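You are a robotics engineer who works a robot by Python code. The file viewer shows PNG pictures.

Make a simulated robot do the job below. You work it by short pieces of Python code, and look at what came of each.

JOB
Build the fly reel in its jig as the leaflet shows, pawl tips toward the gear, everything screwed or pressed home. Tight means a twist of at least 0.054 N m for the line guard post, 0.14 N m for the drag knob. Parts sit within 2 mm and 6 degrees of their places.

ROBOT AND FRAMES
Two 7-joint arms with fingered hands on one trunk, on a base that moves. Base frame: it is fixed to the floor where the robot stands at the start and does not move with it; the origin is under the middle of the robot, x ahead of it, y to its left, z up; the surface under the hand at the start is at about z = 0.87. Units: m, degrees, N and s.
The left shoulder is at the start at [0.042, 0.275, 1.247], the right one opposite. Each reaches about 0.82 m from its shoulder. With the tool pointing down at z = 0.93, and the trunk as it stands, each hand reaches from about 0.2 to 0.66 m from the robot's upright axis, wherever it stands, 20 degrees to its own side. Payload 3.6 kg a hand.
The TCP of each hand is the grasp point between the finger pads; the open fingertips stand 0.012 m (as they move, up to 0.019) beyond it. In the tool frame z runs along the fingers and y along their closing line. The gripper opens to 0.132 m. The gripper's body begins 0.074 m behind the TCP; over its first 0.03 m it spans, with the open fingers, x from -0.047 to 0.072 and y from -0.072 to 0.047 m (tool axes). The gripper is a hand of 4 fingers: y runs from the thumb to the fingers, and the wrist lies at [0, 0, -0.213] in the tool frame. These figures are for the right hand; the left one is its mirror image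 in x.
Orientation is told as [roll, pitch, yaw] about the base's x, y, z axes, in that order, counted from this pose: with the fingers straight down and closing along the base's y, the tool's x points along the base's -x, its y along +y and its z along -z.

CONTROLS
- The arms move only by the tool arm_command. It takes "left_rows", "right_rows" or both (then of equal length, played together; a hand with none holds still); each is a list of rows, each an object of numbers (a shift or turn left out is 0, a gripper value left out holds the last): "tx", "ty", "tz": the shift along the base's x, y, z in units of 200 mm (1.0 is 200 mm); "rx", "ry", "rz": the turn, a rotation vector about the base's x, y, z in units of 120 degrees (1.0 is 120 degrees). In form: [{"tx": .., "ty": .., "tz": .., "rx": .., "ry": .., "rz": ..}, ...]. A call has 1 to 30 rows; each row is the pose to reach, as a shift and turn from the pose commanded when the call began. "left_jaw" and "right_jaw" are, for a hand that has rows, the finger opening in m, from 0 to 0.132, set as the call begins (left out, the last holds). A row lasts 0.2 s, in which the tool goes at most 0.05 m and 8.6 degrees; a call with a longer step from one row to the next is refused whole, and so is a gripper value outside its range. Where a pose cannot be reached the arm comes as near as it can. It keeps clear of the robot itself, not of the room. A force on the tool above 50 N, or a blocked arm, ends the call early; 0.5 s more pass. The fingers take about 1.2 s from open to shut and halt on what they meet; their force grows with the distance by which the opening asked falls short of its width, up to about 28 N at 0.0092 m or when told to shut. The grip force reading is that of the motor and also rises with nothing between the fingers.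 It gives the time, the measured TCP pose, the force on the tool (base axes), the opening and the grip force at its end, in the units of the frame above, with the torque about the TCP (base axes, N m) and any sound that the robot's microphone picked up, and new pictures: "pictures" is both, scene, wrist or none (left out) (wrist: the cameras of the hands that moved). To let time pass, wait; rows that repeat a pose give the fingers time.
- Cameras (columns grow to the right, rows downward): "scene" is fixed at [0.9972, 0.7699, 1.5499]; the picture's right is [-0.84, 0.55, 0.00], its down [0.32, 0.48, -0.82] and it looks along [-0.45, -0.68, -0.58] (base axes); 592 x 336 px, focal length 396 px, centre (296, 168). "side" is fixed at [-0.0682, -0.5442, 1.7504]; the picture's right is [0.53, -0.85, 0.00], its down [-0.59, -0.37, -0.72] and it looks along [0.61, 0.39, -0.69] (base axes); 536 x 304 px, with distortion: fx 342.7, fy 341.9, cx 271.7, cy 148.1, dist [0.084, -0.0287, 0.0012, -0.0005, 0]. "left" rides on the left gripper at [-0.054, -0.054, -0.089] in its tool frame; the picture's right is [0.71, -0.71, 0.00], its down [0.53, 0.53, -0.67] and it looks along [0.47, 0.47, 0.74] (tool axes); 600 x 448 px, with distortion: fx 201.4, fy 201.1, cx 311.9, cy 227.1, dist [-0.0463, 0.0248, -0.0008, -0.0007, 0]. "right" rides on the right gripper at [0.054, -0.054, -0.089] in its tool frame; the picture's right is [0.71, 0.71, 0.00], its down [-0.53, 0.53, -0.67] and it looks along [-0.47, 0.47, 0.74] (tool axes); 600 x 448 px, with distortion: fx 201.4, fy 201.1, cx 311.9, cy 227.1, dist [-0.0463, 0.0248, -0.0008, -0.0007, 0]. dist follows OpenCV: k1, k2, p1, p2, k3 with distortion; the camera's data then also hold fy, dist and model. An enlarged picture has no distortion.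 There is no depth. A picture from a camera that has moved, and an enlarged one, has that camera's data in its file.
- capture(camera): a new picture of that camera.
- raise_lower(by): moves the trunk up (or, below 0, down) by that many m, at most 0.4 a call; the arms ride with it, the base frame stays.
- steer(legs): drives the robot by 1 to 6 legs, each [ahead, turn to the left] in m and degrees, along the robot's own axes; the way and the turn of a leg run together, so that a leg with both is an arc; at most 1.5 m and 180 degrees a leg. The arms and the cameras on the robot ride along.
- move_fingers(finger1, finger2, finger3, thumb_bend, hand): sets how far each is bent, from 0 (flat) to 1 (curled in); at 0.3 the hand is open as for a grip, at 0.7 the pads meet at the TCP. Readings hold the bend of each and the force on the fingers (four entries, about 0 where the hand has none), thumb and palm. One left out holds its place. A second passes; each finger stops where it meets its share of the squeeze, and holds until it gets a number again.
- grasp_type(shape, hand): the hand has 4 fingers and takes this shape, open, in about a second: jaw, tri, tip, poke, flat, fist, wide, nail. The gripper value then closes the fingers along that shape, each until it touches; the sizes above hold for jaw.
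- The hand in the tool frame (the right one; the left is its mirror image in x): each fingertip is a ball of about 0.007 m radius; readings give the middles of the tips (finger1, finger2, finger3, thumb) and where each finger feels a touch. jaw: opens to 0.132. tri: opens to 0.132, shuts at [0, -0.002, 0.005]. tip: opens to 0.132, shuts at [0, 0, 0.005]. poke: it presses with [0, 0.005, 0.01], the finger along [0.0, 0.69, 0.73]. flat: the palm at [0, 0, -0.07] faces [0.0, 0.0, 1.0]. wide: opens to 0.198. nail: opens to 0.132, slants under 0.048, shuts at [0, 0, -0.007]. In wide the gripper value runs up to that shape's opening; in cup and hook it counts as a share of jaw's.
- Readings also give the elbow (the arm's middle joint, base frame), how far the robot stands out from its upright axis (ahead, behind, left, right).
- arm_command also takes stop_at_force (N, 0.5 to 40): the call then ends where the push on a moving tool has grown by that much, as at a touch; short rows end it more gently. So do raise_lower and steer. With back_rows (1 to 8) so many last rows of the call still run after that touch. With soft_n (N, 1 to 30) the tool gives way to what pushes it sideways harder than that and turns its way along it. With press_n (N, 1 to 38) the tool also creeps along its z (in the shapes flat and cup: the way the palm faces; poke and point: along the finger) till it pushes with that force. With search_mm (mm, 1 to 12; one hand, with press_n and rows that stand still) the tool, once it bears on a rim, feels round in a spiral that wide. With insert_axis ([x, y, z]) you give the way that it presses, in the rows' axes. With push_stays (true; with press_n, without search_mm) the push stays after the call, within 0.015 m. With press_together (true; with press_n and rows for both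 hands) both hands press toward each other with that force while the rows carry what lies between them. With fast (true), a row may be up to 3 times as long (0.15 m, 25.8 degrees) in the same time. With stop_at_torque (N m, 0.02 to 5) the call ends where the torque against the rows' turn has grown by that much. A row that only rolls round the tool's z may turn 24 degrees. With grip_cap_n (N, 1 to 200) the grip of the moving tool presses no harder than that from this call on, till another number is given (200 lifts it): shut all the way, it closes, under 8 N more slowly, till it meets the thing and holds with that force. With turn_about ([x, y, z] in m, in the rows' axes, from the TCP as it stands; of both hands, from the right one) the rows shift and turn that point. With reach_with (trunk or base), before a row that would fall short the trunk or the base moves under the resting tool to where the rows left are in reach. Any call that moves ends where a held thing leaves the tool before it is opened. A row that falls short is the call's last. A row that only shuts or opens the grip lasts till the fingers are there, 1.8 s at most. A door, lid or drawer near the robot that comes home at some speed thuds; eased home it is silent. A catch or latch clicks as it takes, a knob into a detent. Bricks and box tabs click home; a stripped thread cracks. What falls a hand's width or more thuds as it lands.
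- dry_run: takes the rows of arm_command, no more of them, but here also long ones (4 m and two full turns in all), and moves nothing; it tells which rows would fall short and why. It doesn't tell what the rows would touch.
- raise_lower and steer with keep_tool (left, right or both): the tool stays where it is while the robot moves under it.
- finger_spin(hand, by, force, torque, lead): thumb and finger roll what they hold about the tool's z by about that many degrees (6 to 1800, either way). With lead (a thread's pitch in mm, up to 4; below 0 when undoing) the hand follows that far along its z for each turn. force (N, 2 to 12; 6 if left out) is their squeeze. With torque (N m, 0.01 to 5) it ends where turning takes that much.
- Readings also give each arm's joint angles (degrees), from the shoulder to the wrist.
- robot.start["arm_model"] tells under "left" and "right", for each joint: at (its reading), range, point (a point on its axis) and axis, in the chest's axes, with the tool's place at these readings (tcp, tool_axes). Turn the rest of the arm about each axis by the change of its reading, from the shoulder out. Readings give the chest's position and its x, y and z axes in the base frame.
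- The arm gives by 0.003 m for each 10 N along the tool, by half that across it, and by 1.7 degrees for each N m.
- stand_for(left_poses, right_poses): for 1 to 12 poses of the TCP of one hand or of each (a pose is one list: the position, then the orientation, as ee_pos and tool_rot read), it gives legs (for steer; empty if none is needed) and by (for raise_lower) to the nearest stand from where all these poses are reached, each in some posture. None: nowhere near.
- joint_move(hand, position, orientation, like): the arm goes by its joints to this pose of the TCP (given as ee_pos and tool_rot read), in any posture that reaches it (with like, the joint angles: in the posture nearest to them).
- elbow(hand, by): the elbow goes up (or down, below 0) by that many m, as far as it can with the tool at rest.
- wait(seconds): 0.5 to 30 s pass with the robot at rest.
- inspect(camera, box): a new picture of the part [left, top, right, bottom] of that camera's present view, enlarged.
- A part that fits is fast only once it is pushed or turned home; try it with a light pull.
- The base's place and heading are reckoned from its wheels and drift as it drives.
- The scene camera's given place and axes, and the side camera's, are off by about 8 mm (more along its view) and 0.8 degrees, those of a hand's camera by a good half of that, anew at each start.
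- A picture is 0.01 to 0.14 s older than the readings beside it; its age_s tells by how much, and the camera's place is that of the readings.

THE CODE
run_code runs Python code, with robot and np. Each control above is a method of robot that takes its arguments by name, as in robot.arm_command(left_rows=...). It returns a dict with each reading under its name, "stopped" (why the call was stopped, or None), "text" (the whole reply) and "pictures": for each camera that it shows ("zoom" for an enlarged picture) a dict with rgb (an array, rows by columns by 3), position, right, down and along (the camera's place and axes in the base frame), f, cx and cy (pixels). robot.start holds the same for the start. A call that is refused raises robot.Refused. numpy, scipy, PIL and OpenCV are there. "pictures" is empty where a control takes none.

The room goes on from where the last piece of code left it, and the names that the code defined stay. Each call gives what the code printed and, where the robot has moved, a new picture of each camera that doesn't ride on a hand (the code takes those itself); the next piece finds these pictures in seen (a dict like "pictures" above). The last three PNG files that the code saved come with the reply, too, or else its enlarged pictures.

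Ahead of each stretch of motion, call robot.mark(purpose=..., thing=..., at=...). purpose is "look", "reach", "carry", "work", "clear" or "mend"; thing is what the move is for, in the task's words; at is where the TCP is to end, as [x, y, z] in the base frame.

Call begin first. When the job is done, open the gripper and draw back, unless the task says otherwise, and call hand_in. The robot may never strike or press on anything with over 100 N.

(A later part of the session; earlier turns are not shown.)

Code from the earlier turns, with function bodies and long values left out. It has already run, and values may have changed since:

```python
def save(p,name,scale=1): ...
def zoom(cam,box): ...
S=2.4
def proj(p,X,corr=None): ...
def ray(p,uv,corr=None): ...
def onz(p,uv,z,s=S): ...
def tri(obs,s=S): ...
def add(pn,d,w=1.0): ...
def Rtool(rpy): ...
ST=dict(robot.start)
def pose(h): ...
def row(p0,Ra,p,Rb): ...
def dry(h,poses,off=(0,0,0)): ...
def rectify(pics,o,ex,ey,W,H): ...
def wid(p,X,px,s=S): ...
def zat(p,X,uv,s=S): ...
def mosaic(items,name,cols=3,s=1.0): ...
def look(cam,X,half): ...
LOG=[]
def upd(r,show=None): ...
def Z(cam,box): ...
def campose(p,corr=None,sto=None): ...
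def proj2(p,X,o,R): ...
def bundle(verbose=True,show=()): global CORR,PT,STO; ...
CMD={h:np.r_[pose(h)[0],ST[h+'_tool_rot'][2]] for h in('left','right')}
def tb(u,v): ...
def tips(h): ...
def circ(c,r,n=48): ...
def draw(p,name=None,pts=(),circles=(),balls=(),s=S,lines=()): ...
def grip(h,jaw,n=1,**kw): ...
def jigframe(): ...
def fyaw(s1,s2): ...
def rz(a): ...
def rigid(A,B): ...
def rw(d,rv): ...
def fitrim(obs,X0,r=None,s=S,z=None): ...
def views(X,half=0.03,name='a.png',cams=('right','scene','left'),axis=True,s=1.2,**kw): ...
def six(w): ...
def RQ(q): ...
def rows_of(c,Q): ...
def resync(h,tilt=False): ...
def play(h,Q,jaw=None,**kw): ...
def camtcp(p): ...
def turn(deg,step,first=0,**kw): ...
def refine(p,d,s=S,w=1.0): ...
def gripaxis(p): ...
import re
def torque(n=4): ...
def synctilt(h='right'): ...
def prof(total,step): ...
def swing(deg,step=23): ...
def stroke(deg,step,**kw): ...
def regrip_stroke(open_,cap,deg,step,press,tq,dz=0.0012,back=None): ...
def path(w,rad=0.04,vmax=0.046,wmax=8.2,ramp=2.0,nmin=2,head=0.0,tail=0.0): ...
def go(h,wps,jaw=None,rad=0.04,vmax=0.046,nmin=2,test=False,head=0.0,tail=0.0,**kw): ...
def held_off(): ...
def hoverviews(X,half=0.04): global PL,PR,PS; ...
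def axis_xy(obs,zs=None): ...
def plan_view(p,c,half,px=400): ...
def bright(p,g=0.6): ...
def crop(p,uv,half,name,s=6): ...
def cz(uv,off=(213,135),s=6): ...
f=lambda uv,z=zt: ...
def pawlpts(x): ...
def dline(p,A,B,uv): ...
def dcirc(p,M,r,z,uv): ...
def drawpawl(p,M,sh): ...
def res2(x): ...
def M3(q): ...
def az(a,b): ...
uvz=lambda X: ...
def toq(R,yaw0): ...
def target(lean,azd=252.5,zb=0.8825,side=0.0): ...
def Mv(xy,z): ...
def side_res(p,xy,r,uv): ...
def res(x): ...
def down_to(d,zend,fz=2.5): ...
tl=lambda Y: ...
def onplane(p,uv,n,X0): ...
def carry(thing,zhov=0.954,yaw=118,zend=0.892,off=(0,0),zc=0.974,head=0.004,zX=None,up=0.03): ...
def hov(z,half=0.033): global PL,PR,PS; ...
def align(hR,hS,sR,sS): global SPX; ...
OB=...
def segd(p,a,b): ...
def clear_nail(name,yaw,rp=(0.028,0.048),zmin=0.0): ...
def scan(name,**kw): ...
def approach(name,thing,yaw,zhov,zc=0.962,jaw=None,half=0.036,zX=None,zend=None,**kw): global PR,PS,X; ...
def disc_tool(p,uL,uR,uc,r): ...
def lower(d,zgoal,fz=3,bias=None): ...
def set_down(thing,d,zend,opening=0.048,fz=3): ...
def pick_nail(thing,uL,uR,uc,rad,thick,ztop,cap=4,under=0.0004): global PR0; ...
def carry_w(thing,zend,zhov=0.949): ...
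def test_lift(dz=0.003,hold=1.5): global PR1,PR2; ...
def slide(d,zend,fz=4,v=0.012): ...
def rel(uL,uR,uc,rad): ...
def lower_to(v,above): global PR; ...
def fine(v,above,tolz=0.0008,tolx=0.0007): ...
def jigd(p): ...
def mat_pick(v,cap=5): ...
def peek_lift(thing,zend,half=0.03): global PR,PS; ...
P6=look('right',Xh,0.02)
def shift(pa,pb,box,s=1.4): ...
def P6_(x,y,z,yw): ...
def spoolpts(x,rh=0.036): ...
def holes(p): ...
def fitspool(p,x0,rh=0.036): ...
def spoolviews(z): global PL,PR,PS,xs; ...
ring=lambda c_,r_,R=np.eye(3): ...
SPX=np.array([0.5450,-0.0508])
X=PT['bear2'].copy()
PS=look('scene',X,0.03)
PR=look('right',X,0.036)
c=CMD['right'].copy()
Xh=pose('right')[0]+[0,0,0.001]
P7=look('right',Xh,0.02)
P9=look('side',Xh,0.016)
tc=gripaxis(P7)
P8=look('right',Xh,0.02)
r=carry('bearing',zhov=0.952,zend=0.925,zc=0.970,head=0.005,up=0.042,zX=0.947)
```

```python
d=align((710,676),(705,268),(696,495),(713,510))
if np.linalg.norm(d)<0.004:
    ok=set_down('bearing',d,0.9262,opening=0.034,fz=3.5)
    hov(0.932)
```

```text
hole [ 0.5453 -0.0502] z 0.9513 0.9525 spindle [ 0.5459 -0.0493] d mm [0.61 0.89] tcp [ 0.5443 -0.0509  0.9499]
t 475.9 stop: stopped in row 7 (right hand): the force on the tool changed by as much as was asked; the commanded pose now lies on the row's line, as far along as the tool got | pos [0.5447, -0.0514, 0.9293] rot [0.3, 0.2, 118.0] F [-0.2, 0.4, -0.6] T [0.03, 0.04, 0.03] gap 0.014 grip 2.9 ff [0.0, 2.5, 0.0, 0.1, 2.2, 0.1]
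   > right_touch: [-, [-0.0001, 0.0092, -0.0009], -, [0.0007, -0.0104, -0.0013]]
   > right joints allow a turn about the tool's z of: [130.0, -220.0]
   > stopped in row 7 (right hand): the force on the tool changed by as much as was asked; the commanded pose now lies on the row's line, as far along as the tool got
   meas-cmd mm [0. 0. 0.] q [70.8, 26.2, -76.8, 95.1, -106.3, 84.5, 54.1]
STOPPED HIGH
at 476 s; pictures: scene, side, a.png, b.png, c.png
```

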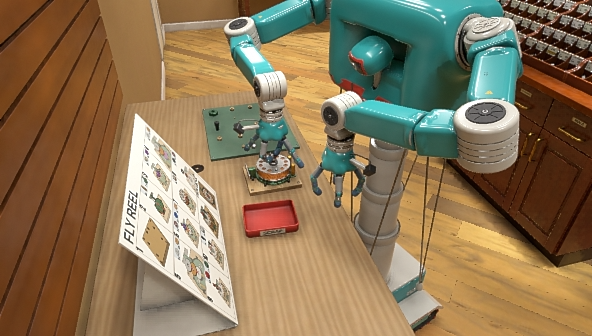

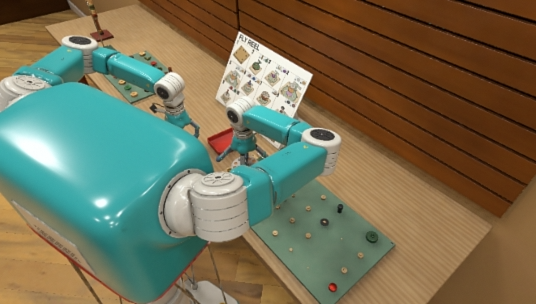

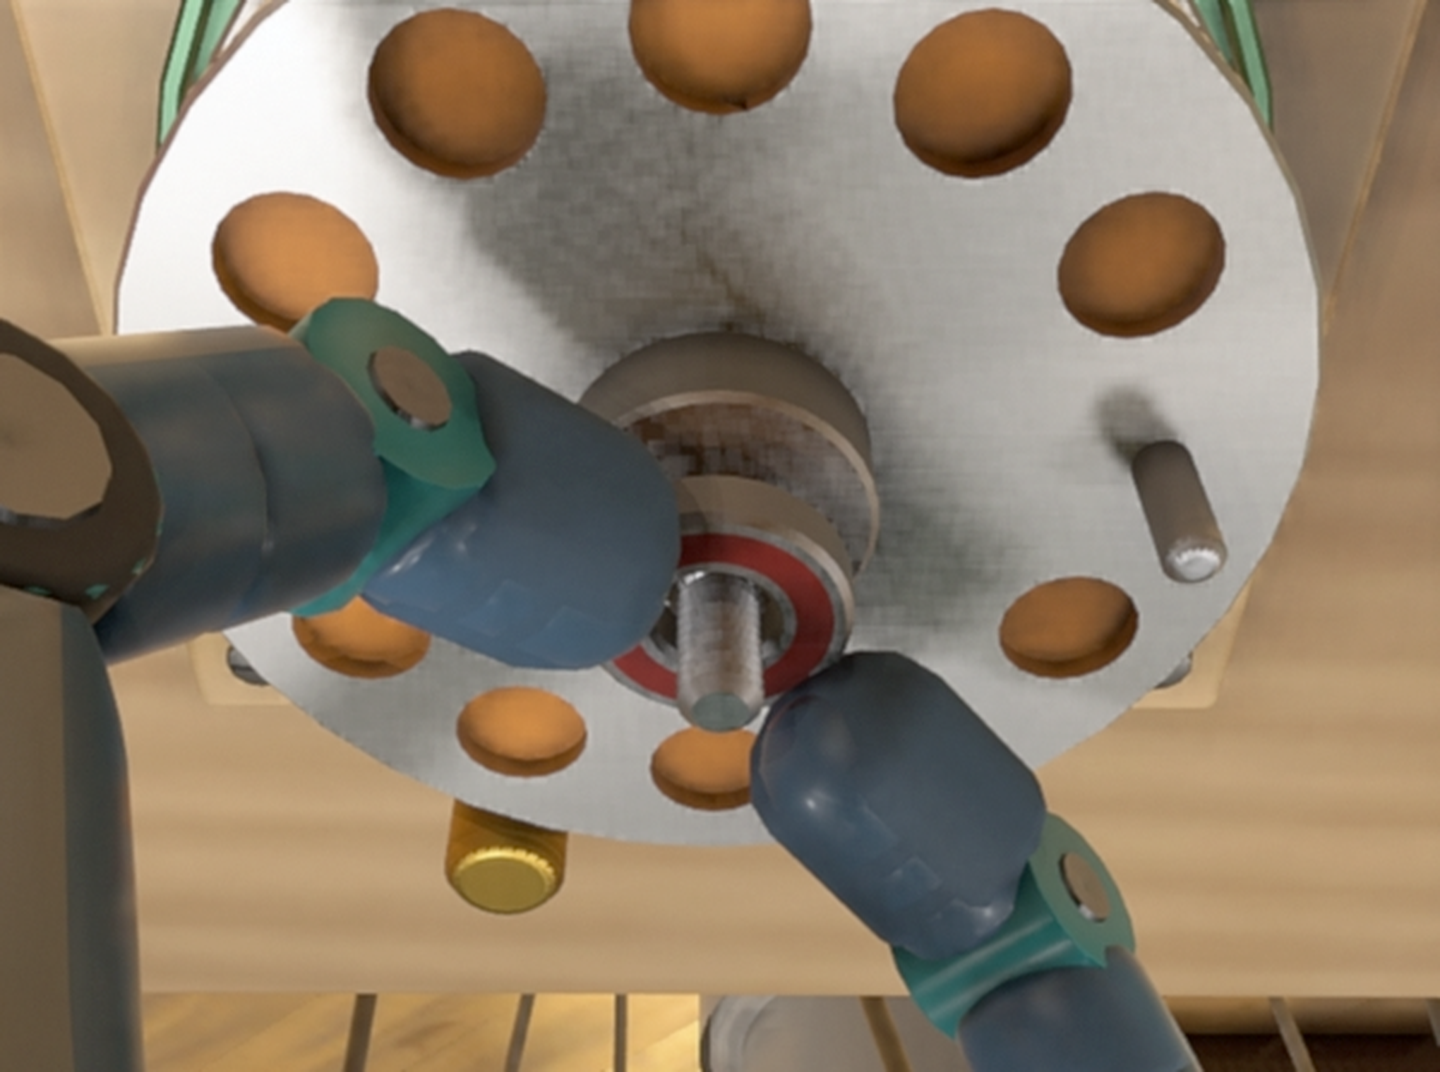

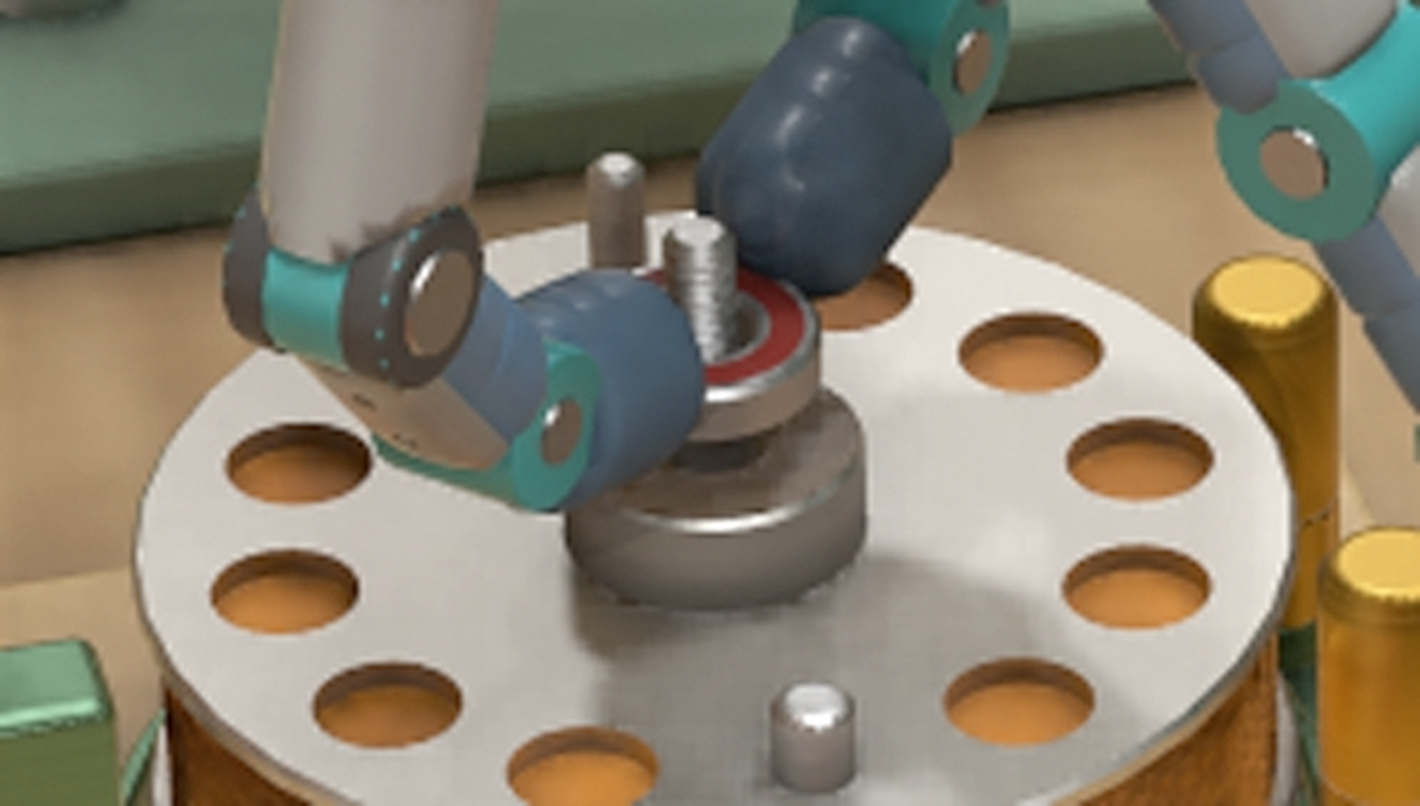

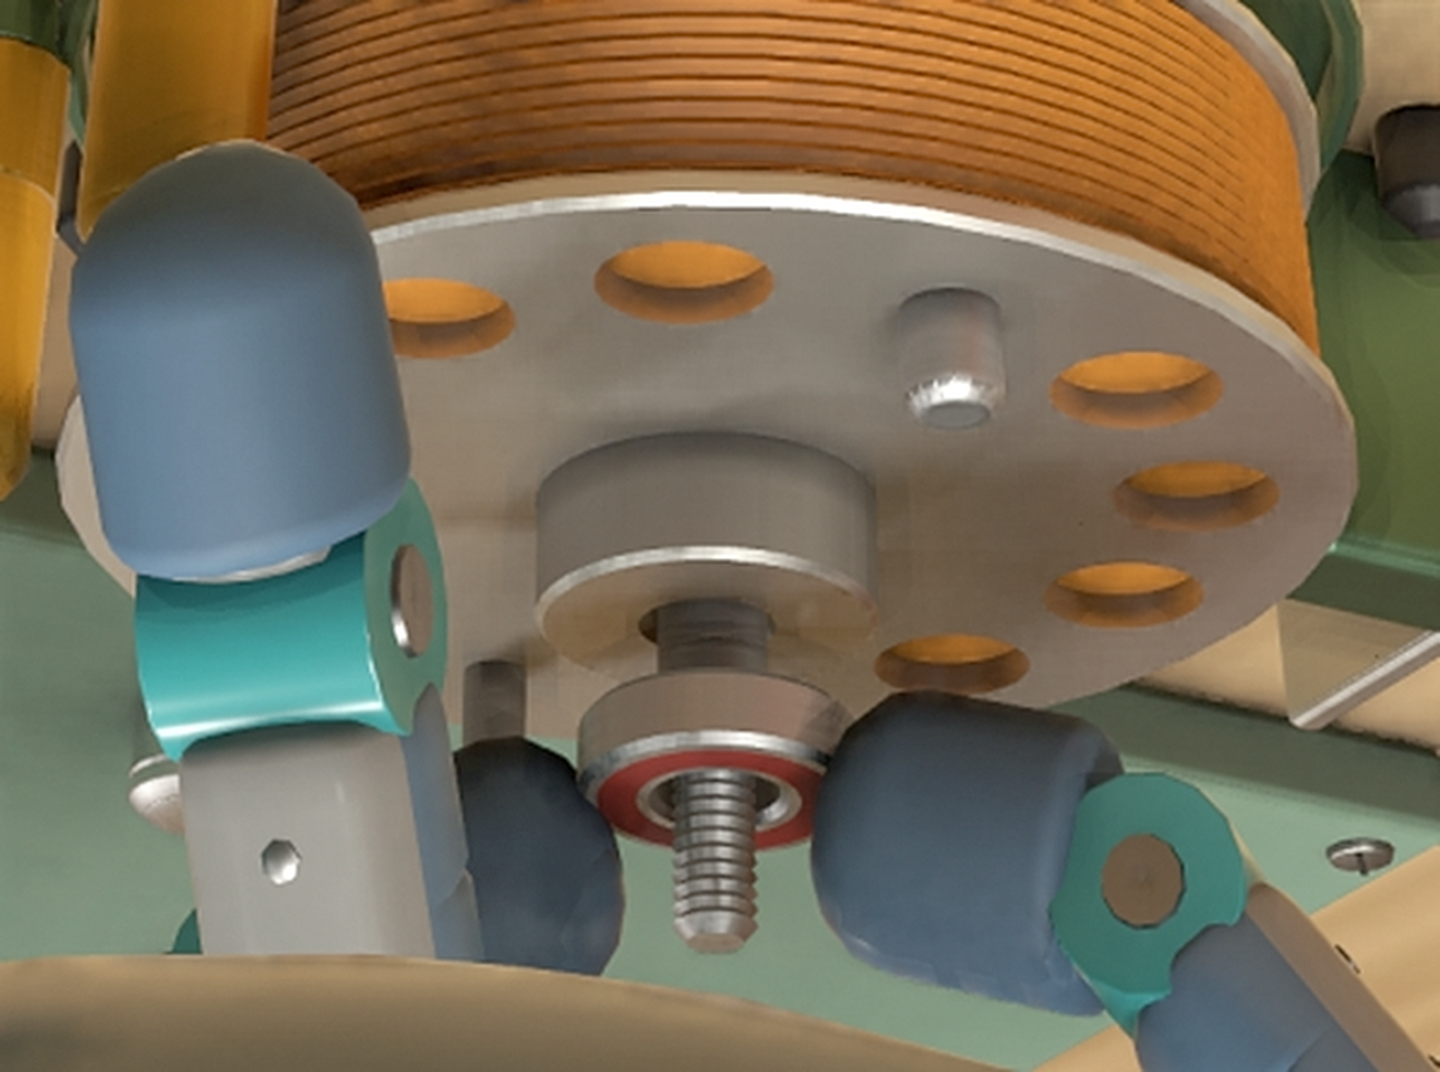

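```python
robot.mark(purpose='carry',thing='bearing',at=[SPX[0],SPX[1],0.925])
c=CMD['right'].copy(); c[0]-=0.0003
r=play('right',np.array([c-[0,0,dz,0,0,0] for dz in (0.0015,0.003,0.0045)]),stop_at_force=4)
if ST['right_ee_pos'][2]<0.9275:
    robot.mark(purpose='clear',thing='bearing',at=[SPX[0],SPX[1],0.956])
    grip('right',0.035,grip_cap_n=200)
hov(0.932)
```

```text
t 476.8 stop: None | pos [0.5463, -0.0506, 0.9269] rot [0.3, 0.2, 118.1] F [-0.9, -0.7, 0.8] T [-0.03, -0.01, -0.02] gap 0.014 grip 2.7 ff [0.0, 2.9, 0.1, 0.0, 1.9, 0.0]
   > right_touch: [-, [-0.0007, 0.0091, 0.0], -, [0.001, -0.0103, -0.0009]]
   > right joints allow a turn about the tool's z of: [140.0, -220.0]
   meas-cmd mm [1.9 0.8 2.1] q [70.5, 26.0, -77.1, 94.6, -106.6, 84.1, 53.8]
t 478.3 stop: None | pos [0.5462, -0.0499, 0.927] rot [0.3, 0.2, 118.0] F [-0.4, 0.1, 0.6] T [-0.01, -0.03, 0.01] gap 0.0349 grip 0.1 ff [0.0, 0.1, 0.1, 0.0, 0.1, 0.1]
   > left_mean force: [0.08, 0.08, -0.03]
   > right_mean force: [-0.47, -0.03, 0.13]
   > right joints allow a turn about the tool's z of: [140.0, -220.0]
   tips mm [[96.2, -0.1, -9.3], [0.2, 24.3, -7.1], [-95.7, 0.4, -9.2], [-0.5, -24.1, -6.4]]
at 478 s; pictures: scene, side, a.png, b.png, c.png
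```

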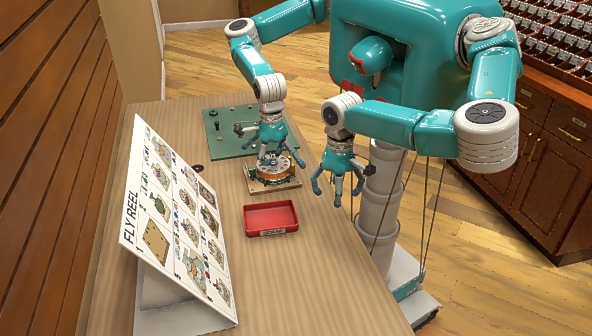

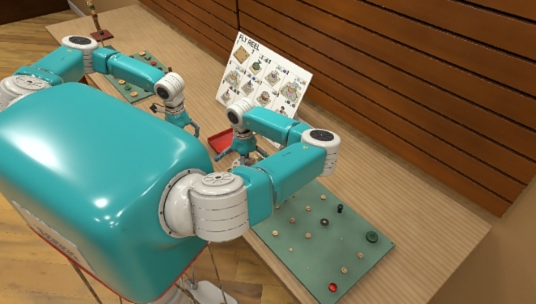

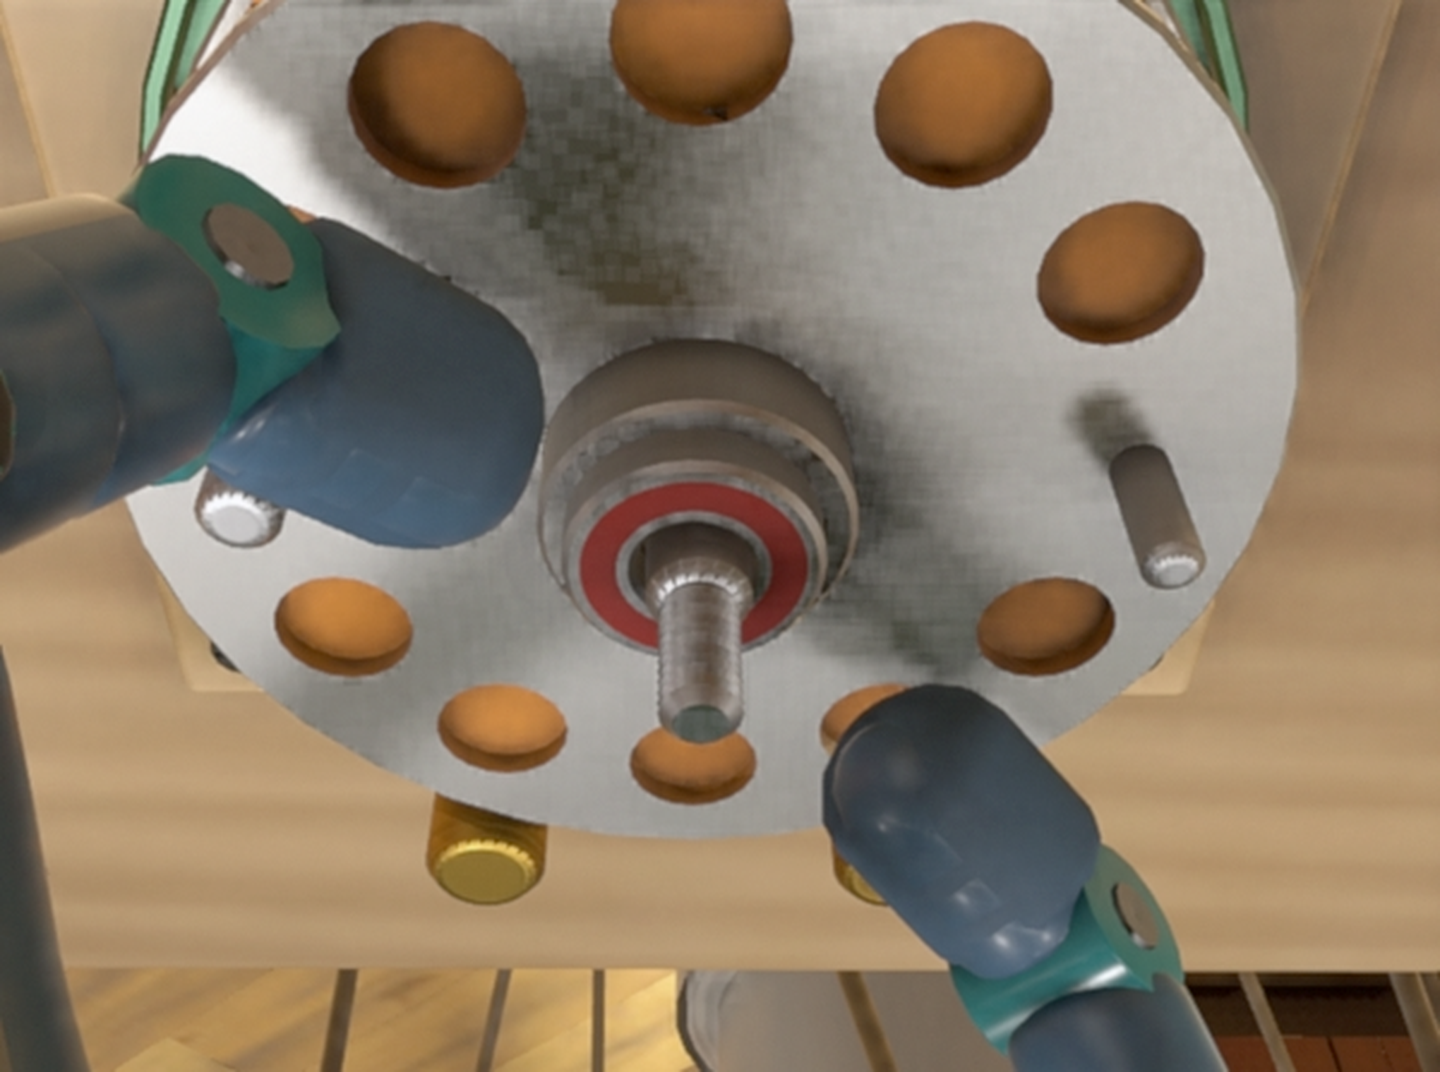

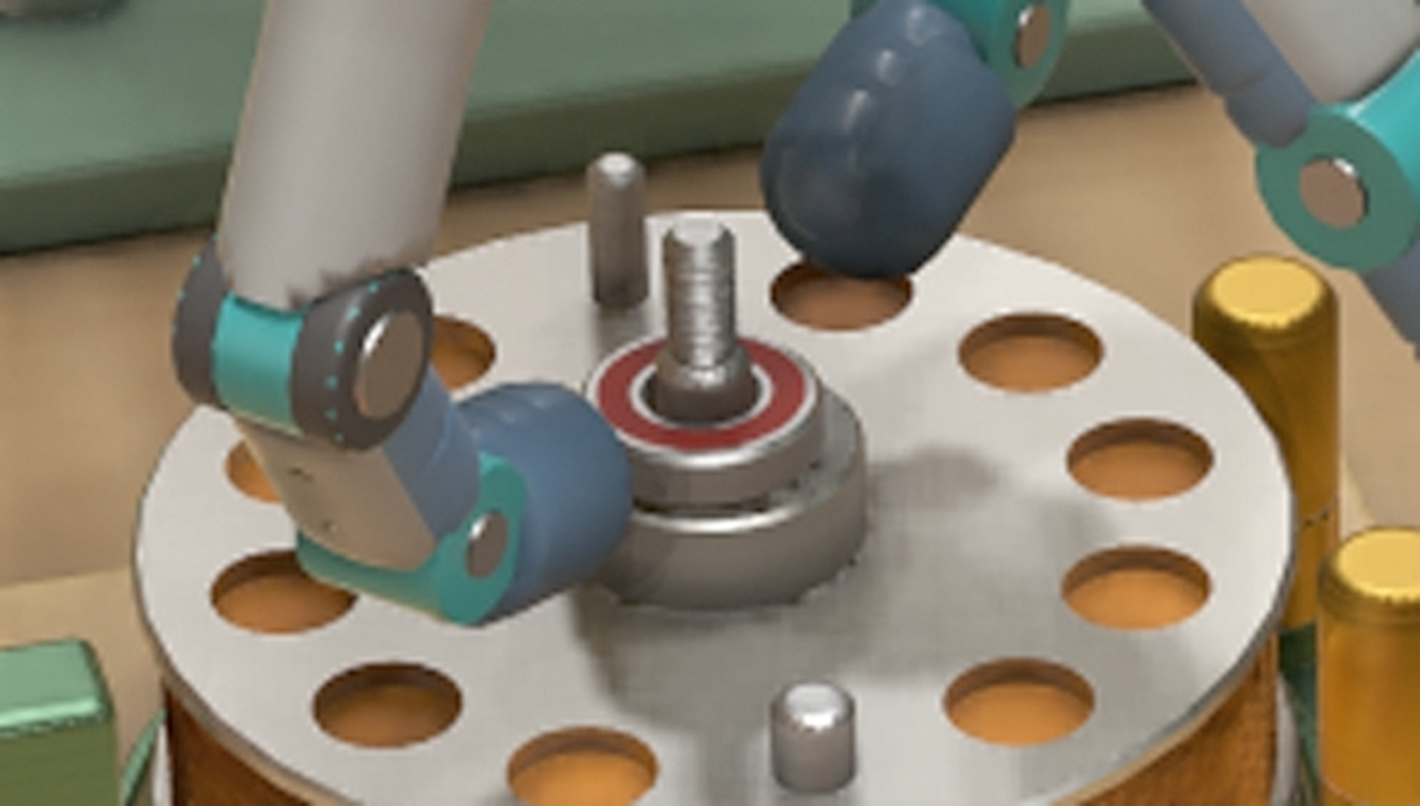

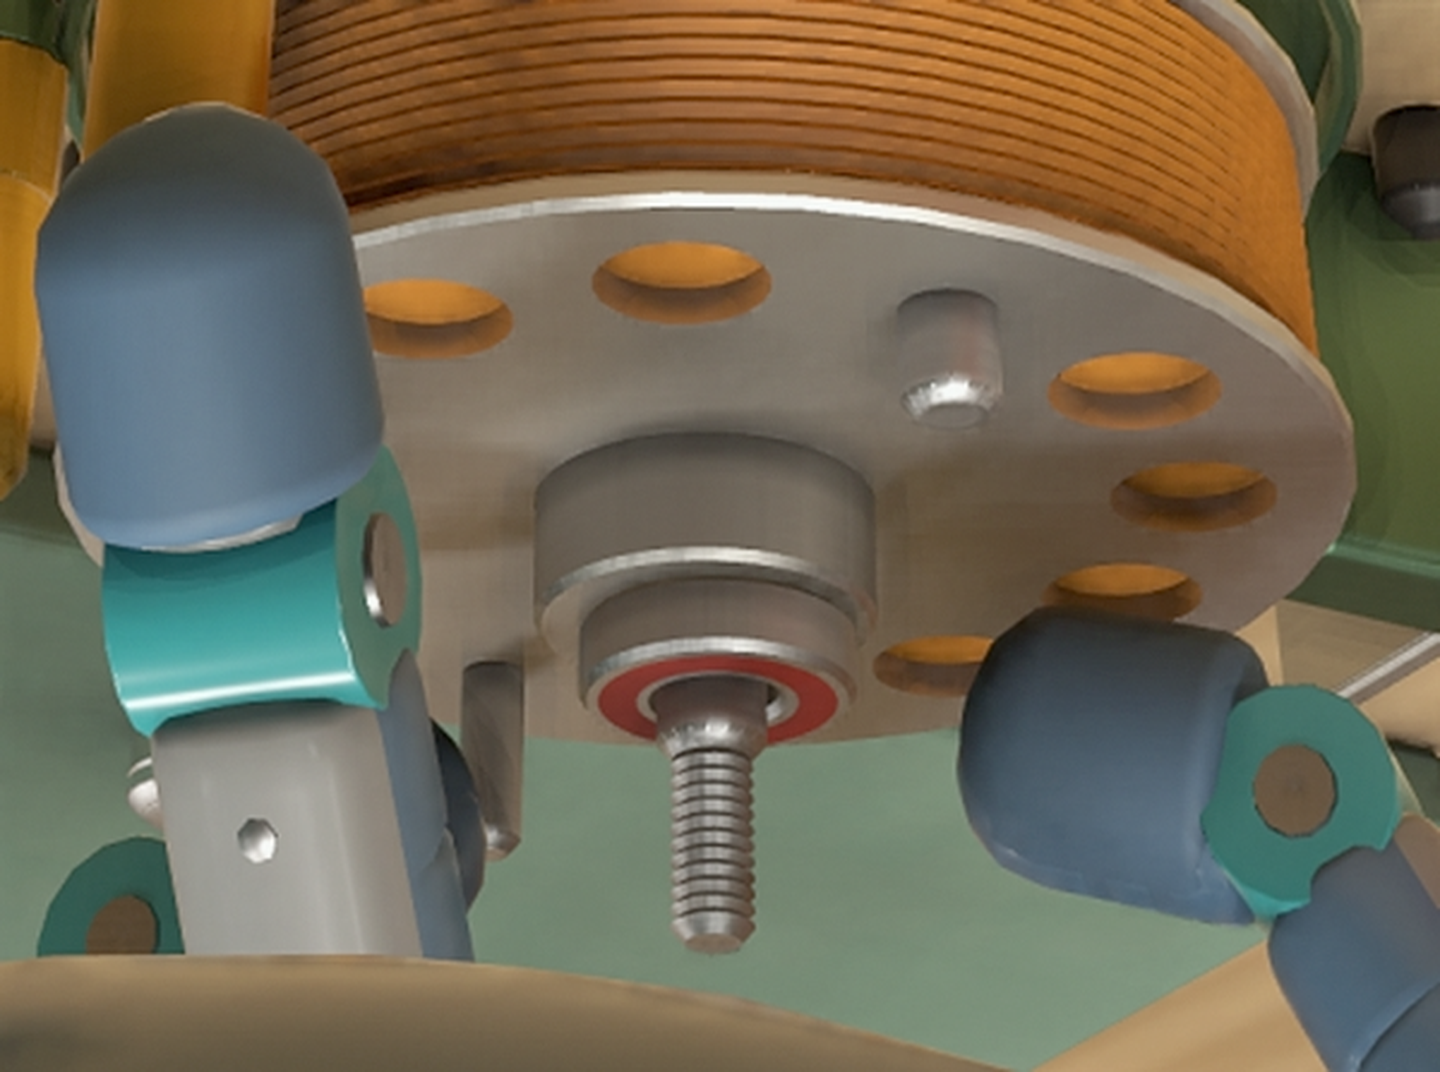

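```python
print(PT['black'])
r=approach('black','black washer',137,0.889,zc=0.964,half=0.036,zend=0.877)
```

```text
[ 0.5086 -0.364   0.8813]
t 481.5 stop: None | pos [0.5097, -0.3634, 0.889] rot [0.1, 0.1, 137.1] F [0.6, 0.0, 0.5] T [-0.04, 0.03, -0.04] gap 0.0347 grip 0.1 ff [0.0, 0.0, 0.0, 0.0, 0.0, 0.0]
   > right joints allow a turn about the tool's z of: [170.0, -180.0]
   meas-cmd mm [1.1 0.6 0. ] q [52.0, 75.1, -77.6, 113.9, -106.5, 65.6, 6.1]
[[0.0969, 0.0004, -0.0101], [0.0002, 0.0243, -0.0071], [-0.0957, -0.0002, -0.0093], [-0.0005, -0.0241, -0.0064]]
at 482 s; pictures: scene, side, a.png, b.png
```

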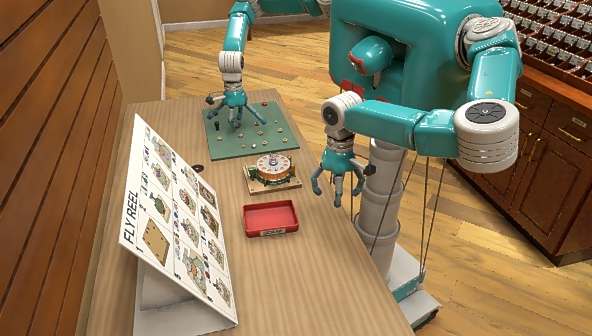

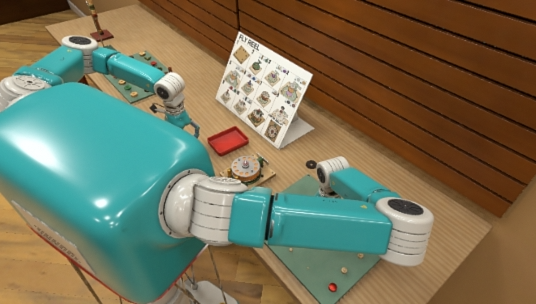

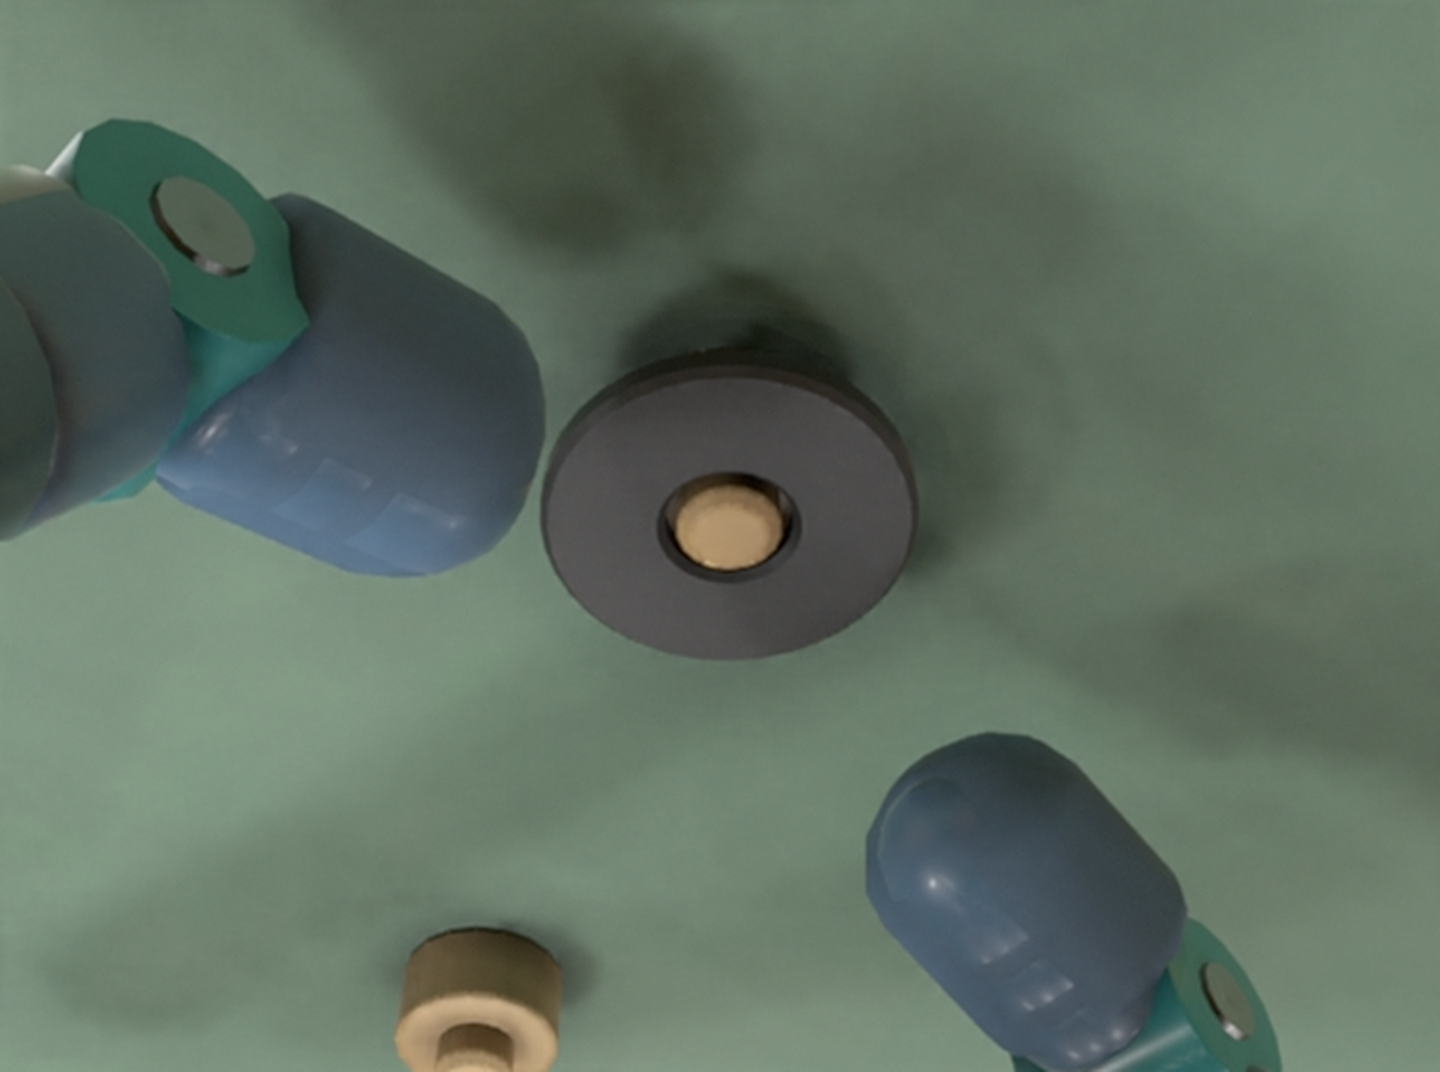

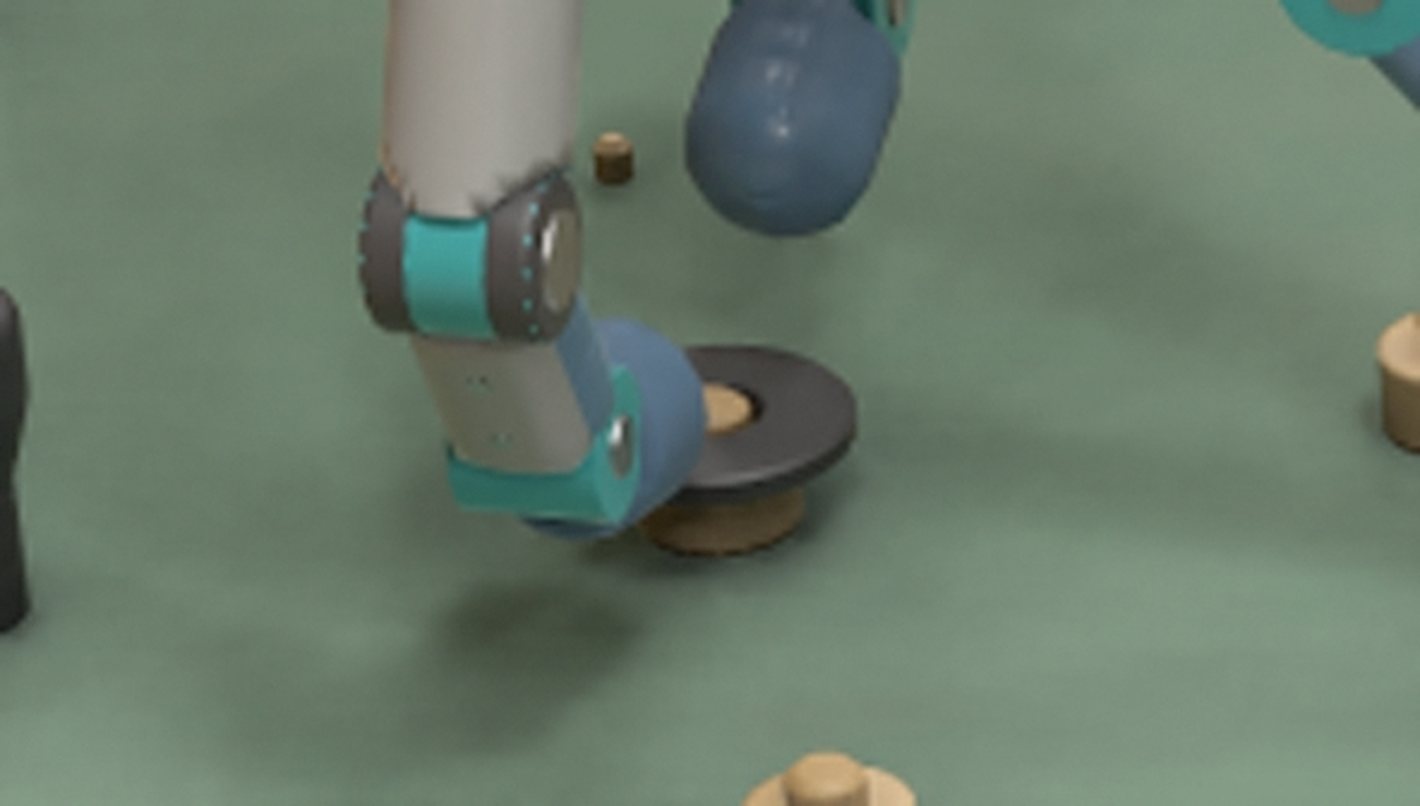

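```python
for l in LOG:
    m=re.search(r'time: ([\d.]+)',l)
    if m and 330<float(m.group(1))<419 and 'right_touch' in l and 'right_shape: nail' in l:
        g=lambda k:re.search(k+r': (.*)',l).group(1)
        ft=eval(g('right_fingertips'))
        print(m.group(1),g('right_ee_pos'),g('right_finger_force'),g('right_finger forces'),g('right_finger_gap'),ft[1][1:],ft[3][1:],g('right_touch'))
v=rel(541,918,(729.5,528),0.013)
q=onz(PR,(729.5,528),0.8812); v2=q-gripaxis(PR); print(q,v2*1000,(v2@pose('right')[1]*1000).round(2))
```

```text
334.9 [0.4196, -0.1932, 0.8775] 3.8 [0.0, 4.0, 0.0, 0.1, 5.7, 0.0] 0.0357 [0.0252, -0.0073] [-0.0254, -0.0054] [-, [-0.0031, 0.0202, -0.0012], -, [0.001, -0.0207, -0.0018]]
336.2 [0.4204, -0.1944, 0.9008] 3.9 [0.0, 3.5, 0.0, 0.0, 5.6, 0.0] 0.0359 [0.0252, -0.0073] [-0.0254, -0.0054] [-, [-0.0029, 0.0216, -0.0011], -, [0.0005, -0.0206, -0.0024]]
338.6 [0.5459, -0.0506, 0.9473] 3.8 [0.0, 3.2, 0.0, 0.1, 6.6, 0.0] 0.0359 [0.0252, -0.0073] [-0.0254, -0.0054] [-, [-0.0044, 0.0209, -0.0009], -, [0.0013, -0.0208, -0.0008]]
341.8 [0.5466, -0.0509, 0.8896] 3.9 [0.0, 2.9, 0.0, 0.0, 7.6, 0.1] 0.0358 [0.0243, -0.007] [-0.0254, -0.0054] [-, [-0.0043, 0.0208, -0.0005], -, [0.0012, -0.0213, 0.0001]]
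349.1 [0.4453, -0.3436, 0.8782] 4.5 [0.0, 4.8, 0.0, 0.0, 4.0, 0.0] 0.0367 [0.0258, -0.0071] [-0.0243, -0.0064] [-, [-0.0023, 0.0212, -0.0009], -, [0.0029, -0.0215, -0.0013]]
357.8 [0.4697, -0.494, 0.8773] 5.0 [0.0, 4.7, 0.0, 0.0, 3.8, 0.1] 0.0377 [0.0249, -0.0067] [-0.0248, -0.0072] [-, [0.0011, 0.0208, -0.0025], -, [-0.0009, -0.0188, -0.0038]]
358.7 [0.4703, -0.4932, 0.8802] 5.3 [0.0, 6.0, 0.0, 0.0, 5.4, 0.0] 0.0365 [0.0249, -0.0067] [-0.0248, -0.0072] [-, [0.0013, 0.0209, -0.0033], -, [-0.001, -0.0205, -0.0035]]
360.2 [0.4705, -0.4932, 0.8803] 5.2 [0.1, 6.1, 0.0, 0.0, 5.1, 0.0] 0.0367 [0.0249, -0.0067] [-0.0248, -0.0072] [-, [0.0011, 0.021, -0.0028], -, [-0.0007, -0.0212, -0.0031]]
364.0 [0.5475, -0.0503, 0.948] 4.6 [0.0, 4.4, 0.0, 0.0, 4.4, 0.0] 0.0344 [0.0242, -0.0067] [-0.024, -0.0062] [-, [-0.0029, 0.0211, 0.0003], -, [-0.0024, -0.0204, -0.0006]]
367.2 [0.5447, -0.0471, 0.8901] 5.0 [0.0, 5.2, 0.0, 0.0, 4.9, 0.0] 0.0345 [0.0242, -0.0067] [-0.024, -0.0062] [-, [0.0002, 0.0207, -0.0001], -, [0.0007, -0.0198, -0.0013]]
374.2 [0.5286, -0.2986, 0.8778] 4.7 [0.0, 6.0, 0.0, 0.1, 5.9, 0.1] 0.0354 [0.0236, -0.0073] [-0.0245, -0.0058] [-, [-0.0009, 0.0196, -0.0027], -, [0.0004, -0.0213, -0.0023]]
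377.5 [0.546, -0.0511, 0.9479] 3.9 [0.0, 7.8, 0.1, 0.0, 7.6, 0.1] 0.035 [0.0246, -0.0058] [-0.0251, -0.0073] [-, [-0.0013, 0.0213, -0.0014], -, [0.001, -0.021, -0.0018]]
380.4 [0.5459, -0.0501, 0.8931] 5.0 [0.1, 8.3, 0.0, 0.0, 7.8, 0.0] 0.035 [0.0246, -0.0058] [-0.0251, -0.0073] [-, [-0.0016, 0.0214, -0.0002], -, [0.0011, -0.021, -0.0015]]
387.6 [0.4959, -0.1861, 0.8693] 0.0 [0.0, 2.3, 0.1, 0.0, 0.1, 0.1] 0.0487 [0.0308, -0.0078] [-0.0311, -0.0074] [-, [-0.0006, 0.0272, -0.001], -, -]
388.7 [0.4967, -0.1859, 0.8699] 4.9 [0.2, 4.5, 0.1, 0.0, 4.4, 0.1] 0.0378 [0.0252, -0.0073] [-0.0255, -0.0069] [-, [0.0028, 0.0215, -0.002], -, [-0.0025, -0.0213, -0.0024]]
391.1 [0.5463, -0.0499, 0.9467] 5.0 [0.0, 3.8, 0.1, 0.1, 3.9, 0.1] 0.0353 [0.0243, -0.0073] [-0.0243, -0.0062] [-, [0.0032, 0.0212, -0.0015], -, [-0.003, -0.0213, -0.0014]]
394.5 [0.5446, -0.0511, 0.8942] 4.3 [0.0, 3.8, 0.1, 0.1, 5.5, 0.0] 0.0358 [0.0243, -0.0073] [-0.0243, -0.0062] [-, [0.0023, 0.0197, -0.0008], -, [-0.0003, -0.02, -0.0007]]
402.3 [0.4021, -0.4734, 0.8742] 4.7 [0.1, 4.1, 0.1, 0.0, 4.0, 0.0] 0.0383 [0.0247, -0.0072] [-0.0258, -0.0074] [-, [-0.0014, 0.0196, -0.0067], -, [0.0004, -0.021, -0.0067]]
403.5 [0.402, -0.4729, 0.8889] 4.6 [0.0, 4.2, 0.0, 0.1, 4.3, 0.0] 0.0378 [0.0247, -0.0072] [-0.0252, -0.0072] [-, [-0.001, 0.0202, -0.0067], -, [0.0021, -0.0208, -0.0071]]
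407.3 [0.5474, -0.0503, 0.942] 4.9 [0.0, 4.0, 0.0, 0.0, 4.0, 0.1] 0.0378 [0.0247, -0.0072] [-0.0252, -0.0072] [-, [0.0, 0.0202, -0.0068], -, [0.0006, -0.0211, -0.0073]]
410.8 [0.544, -0.0514, 0.8929] 5.1 [0.0, 2.9, 0.0, 0.0, 2.8, 0.0] 0.0378 [0.0235, -0.0083] [-0.0247, -0.0085] [-, [-0.0005, 0.0207, -0.0023], -, [-0.0001, -0.0201, -0.0019]]
top centre in tool mm [-0.93  1.35  9.54] base [-1.59 -0.38 -9.53] disc [ 0.508  -0.3648  0.8797]
[ 0.5093 -0.3647  0.8812] [-0.3538 -0.3116 -8.0149] [-0.06  0.46  8.02]
at 482 s; pictures: none, as the robot has not moved
```

```python
print(tri([(PR,(729.5,528)),(PS,(722,408))])-gripaxis(PR))
v=0.35*v+0.65*v2
r=lower_to(v,0.0078)
PS=look('scene',X,0.022); save(bright(PS,0.8),'b.png',S)
print(r['right_fingertips'])
```

```text
[-0.0021 -0.0004 -0.0094]
t 483.1 stop: None | pos [0.5079, -0.3642, 0.8741] rot [0.1, 0.1, 137.1] F [0.5, -0.2, 0.0] T [0.0, -0.01, -0.02] gap 0.0347 grip 0.1 ff [0.0, 0.1, 0.1, 0.0, 0.0, 0.0]
   > right joints allow a turn about the tool's z of: [170.0, -180.0]
   meas-cmd mm [0.1 0.1 1.4] q [50.6, 73.7, -78.2, 112.4, -108.1, 64.3, 6.1]
[[0.0969, 0.0004, -0.0101], [0.0002, 0.0243, -0.0071], [-0.0957, -0.0002, -0.0093], [-0.0005, -0.0241, -0.0064]]
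at 483 s; pictures: scene, side, a.png, b.png
```

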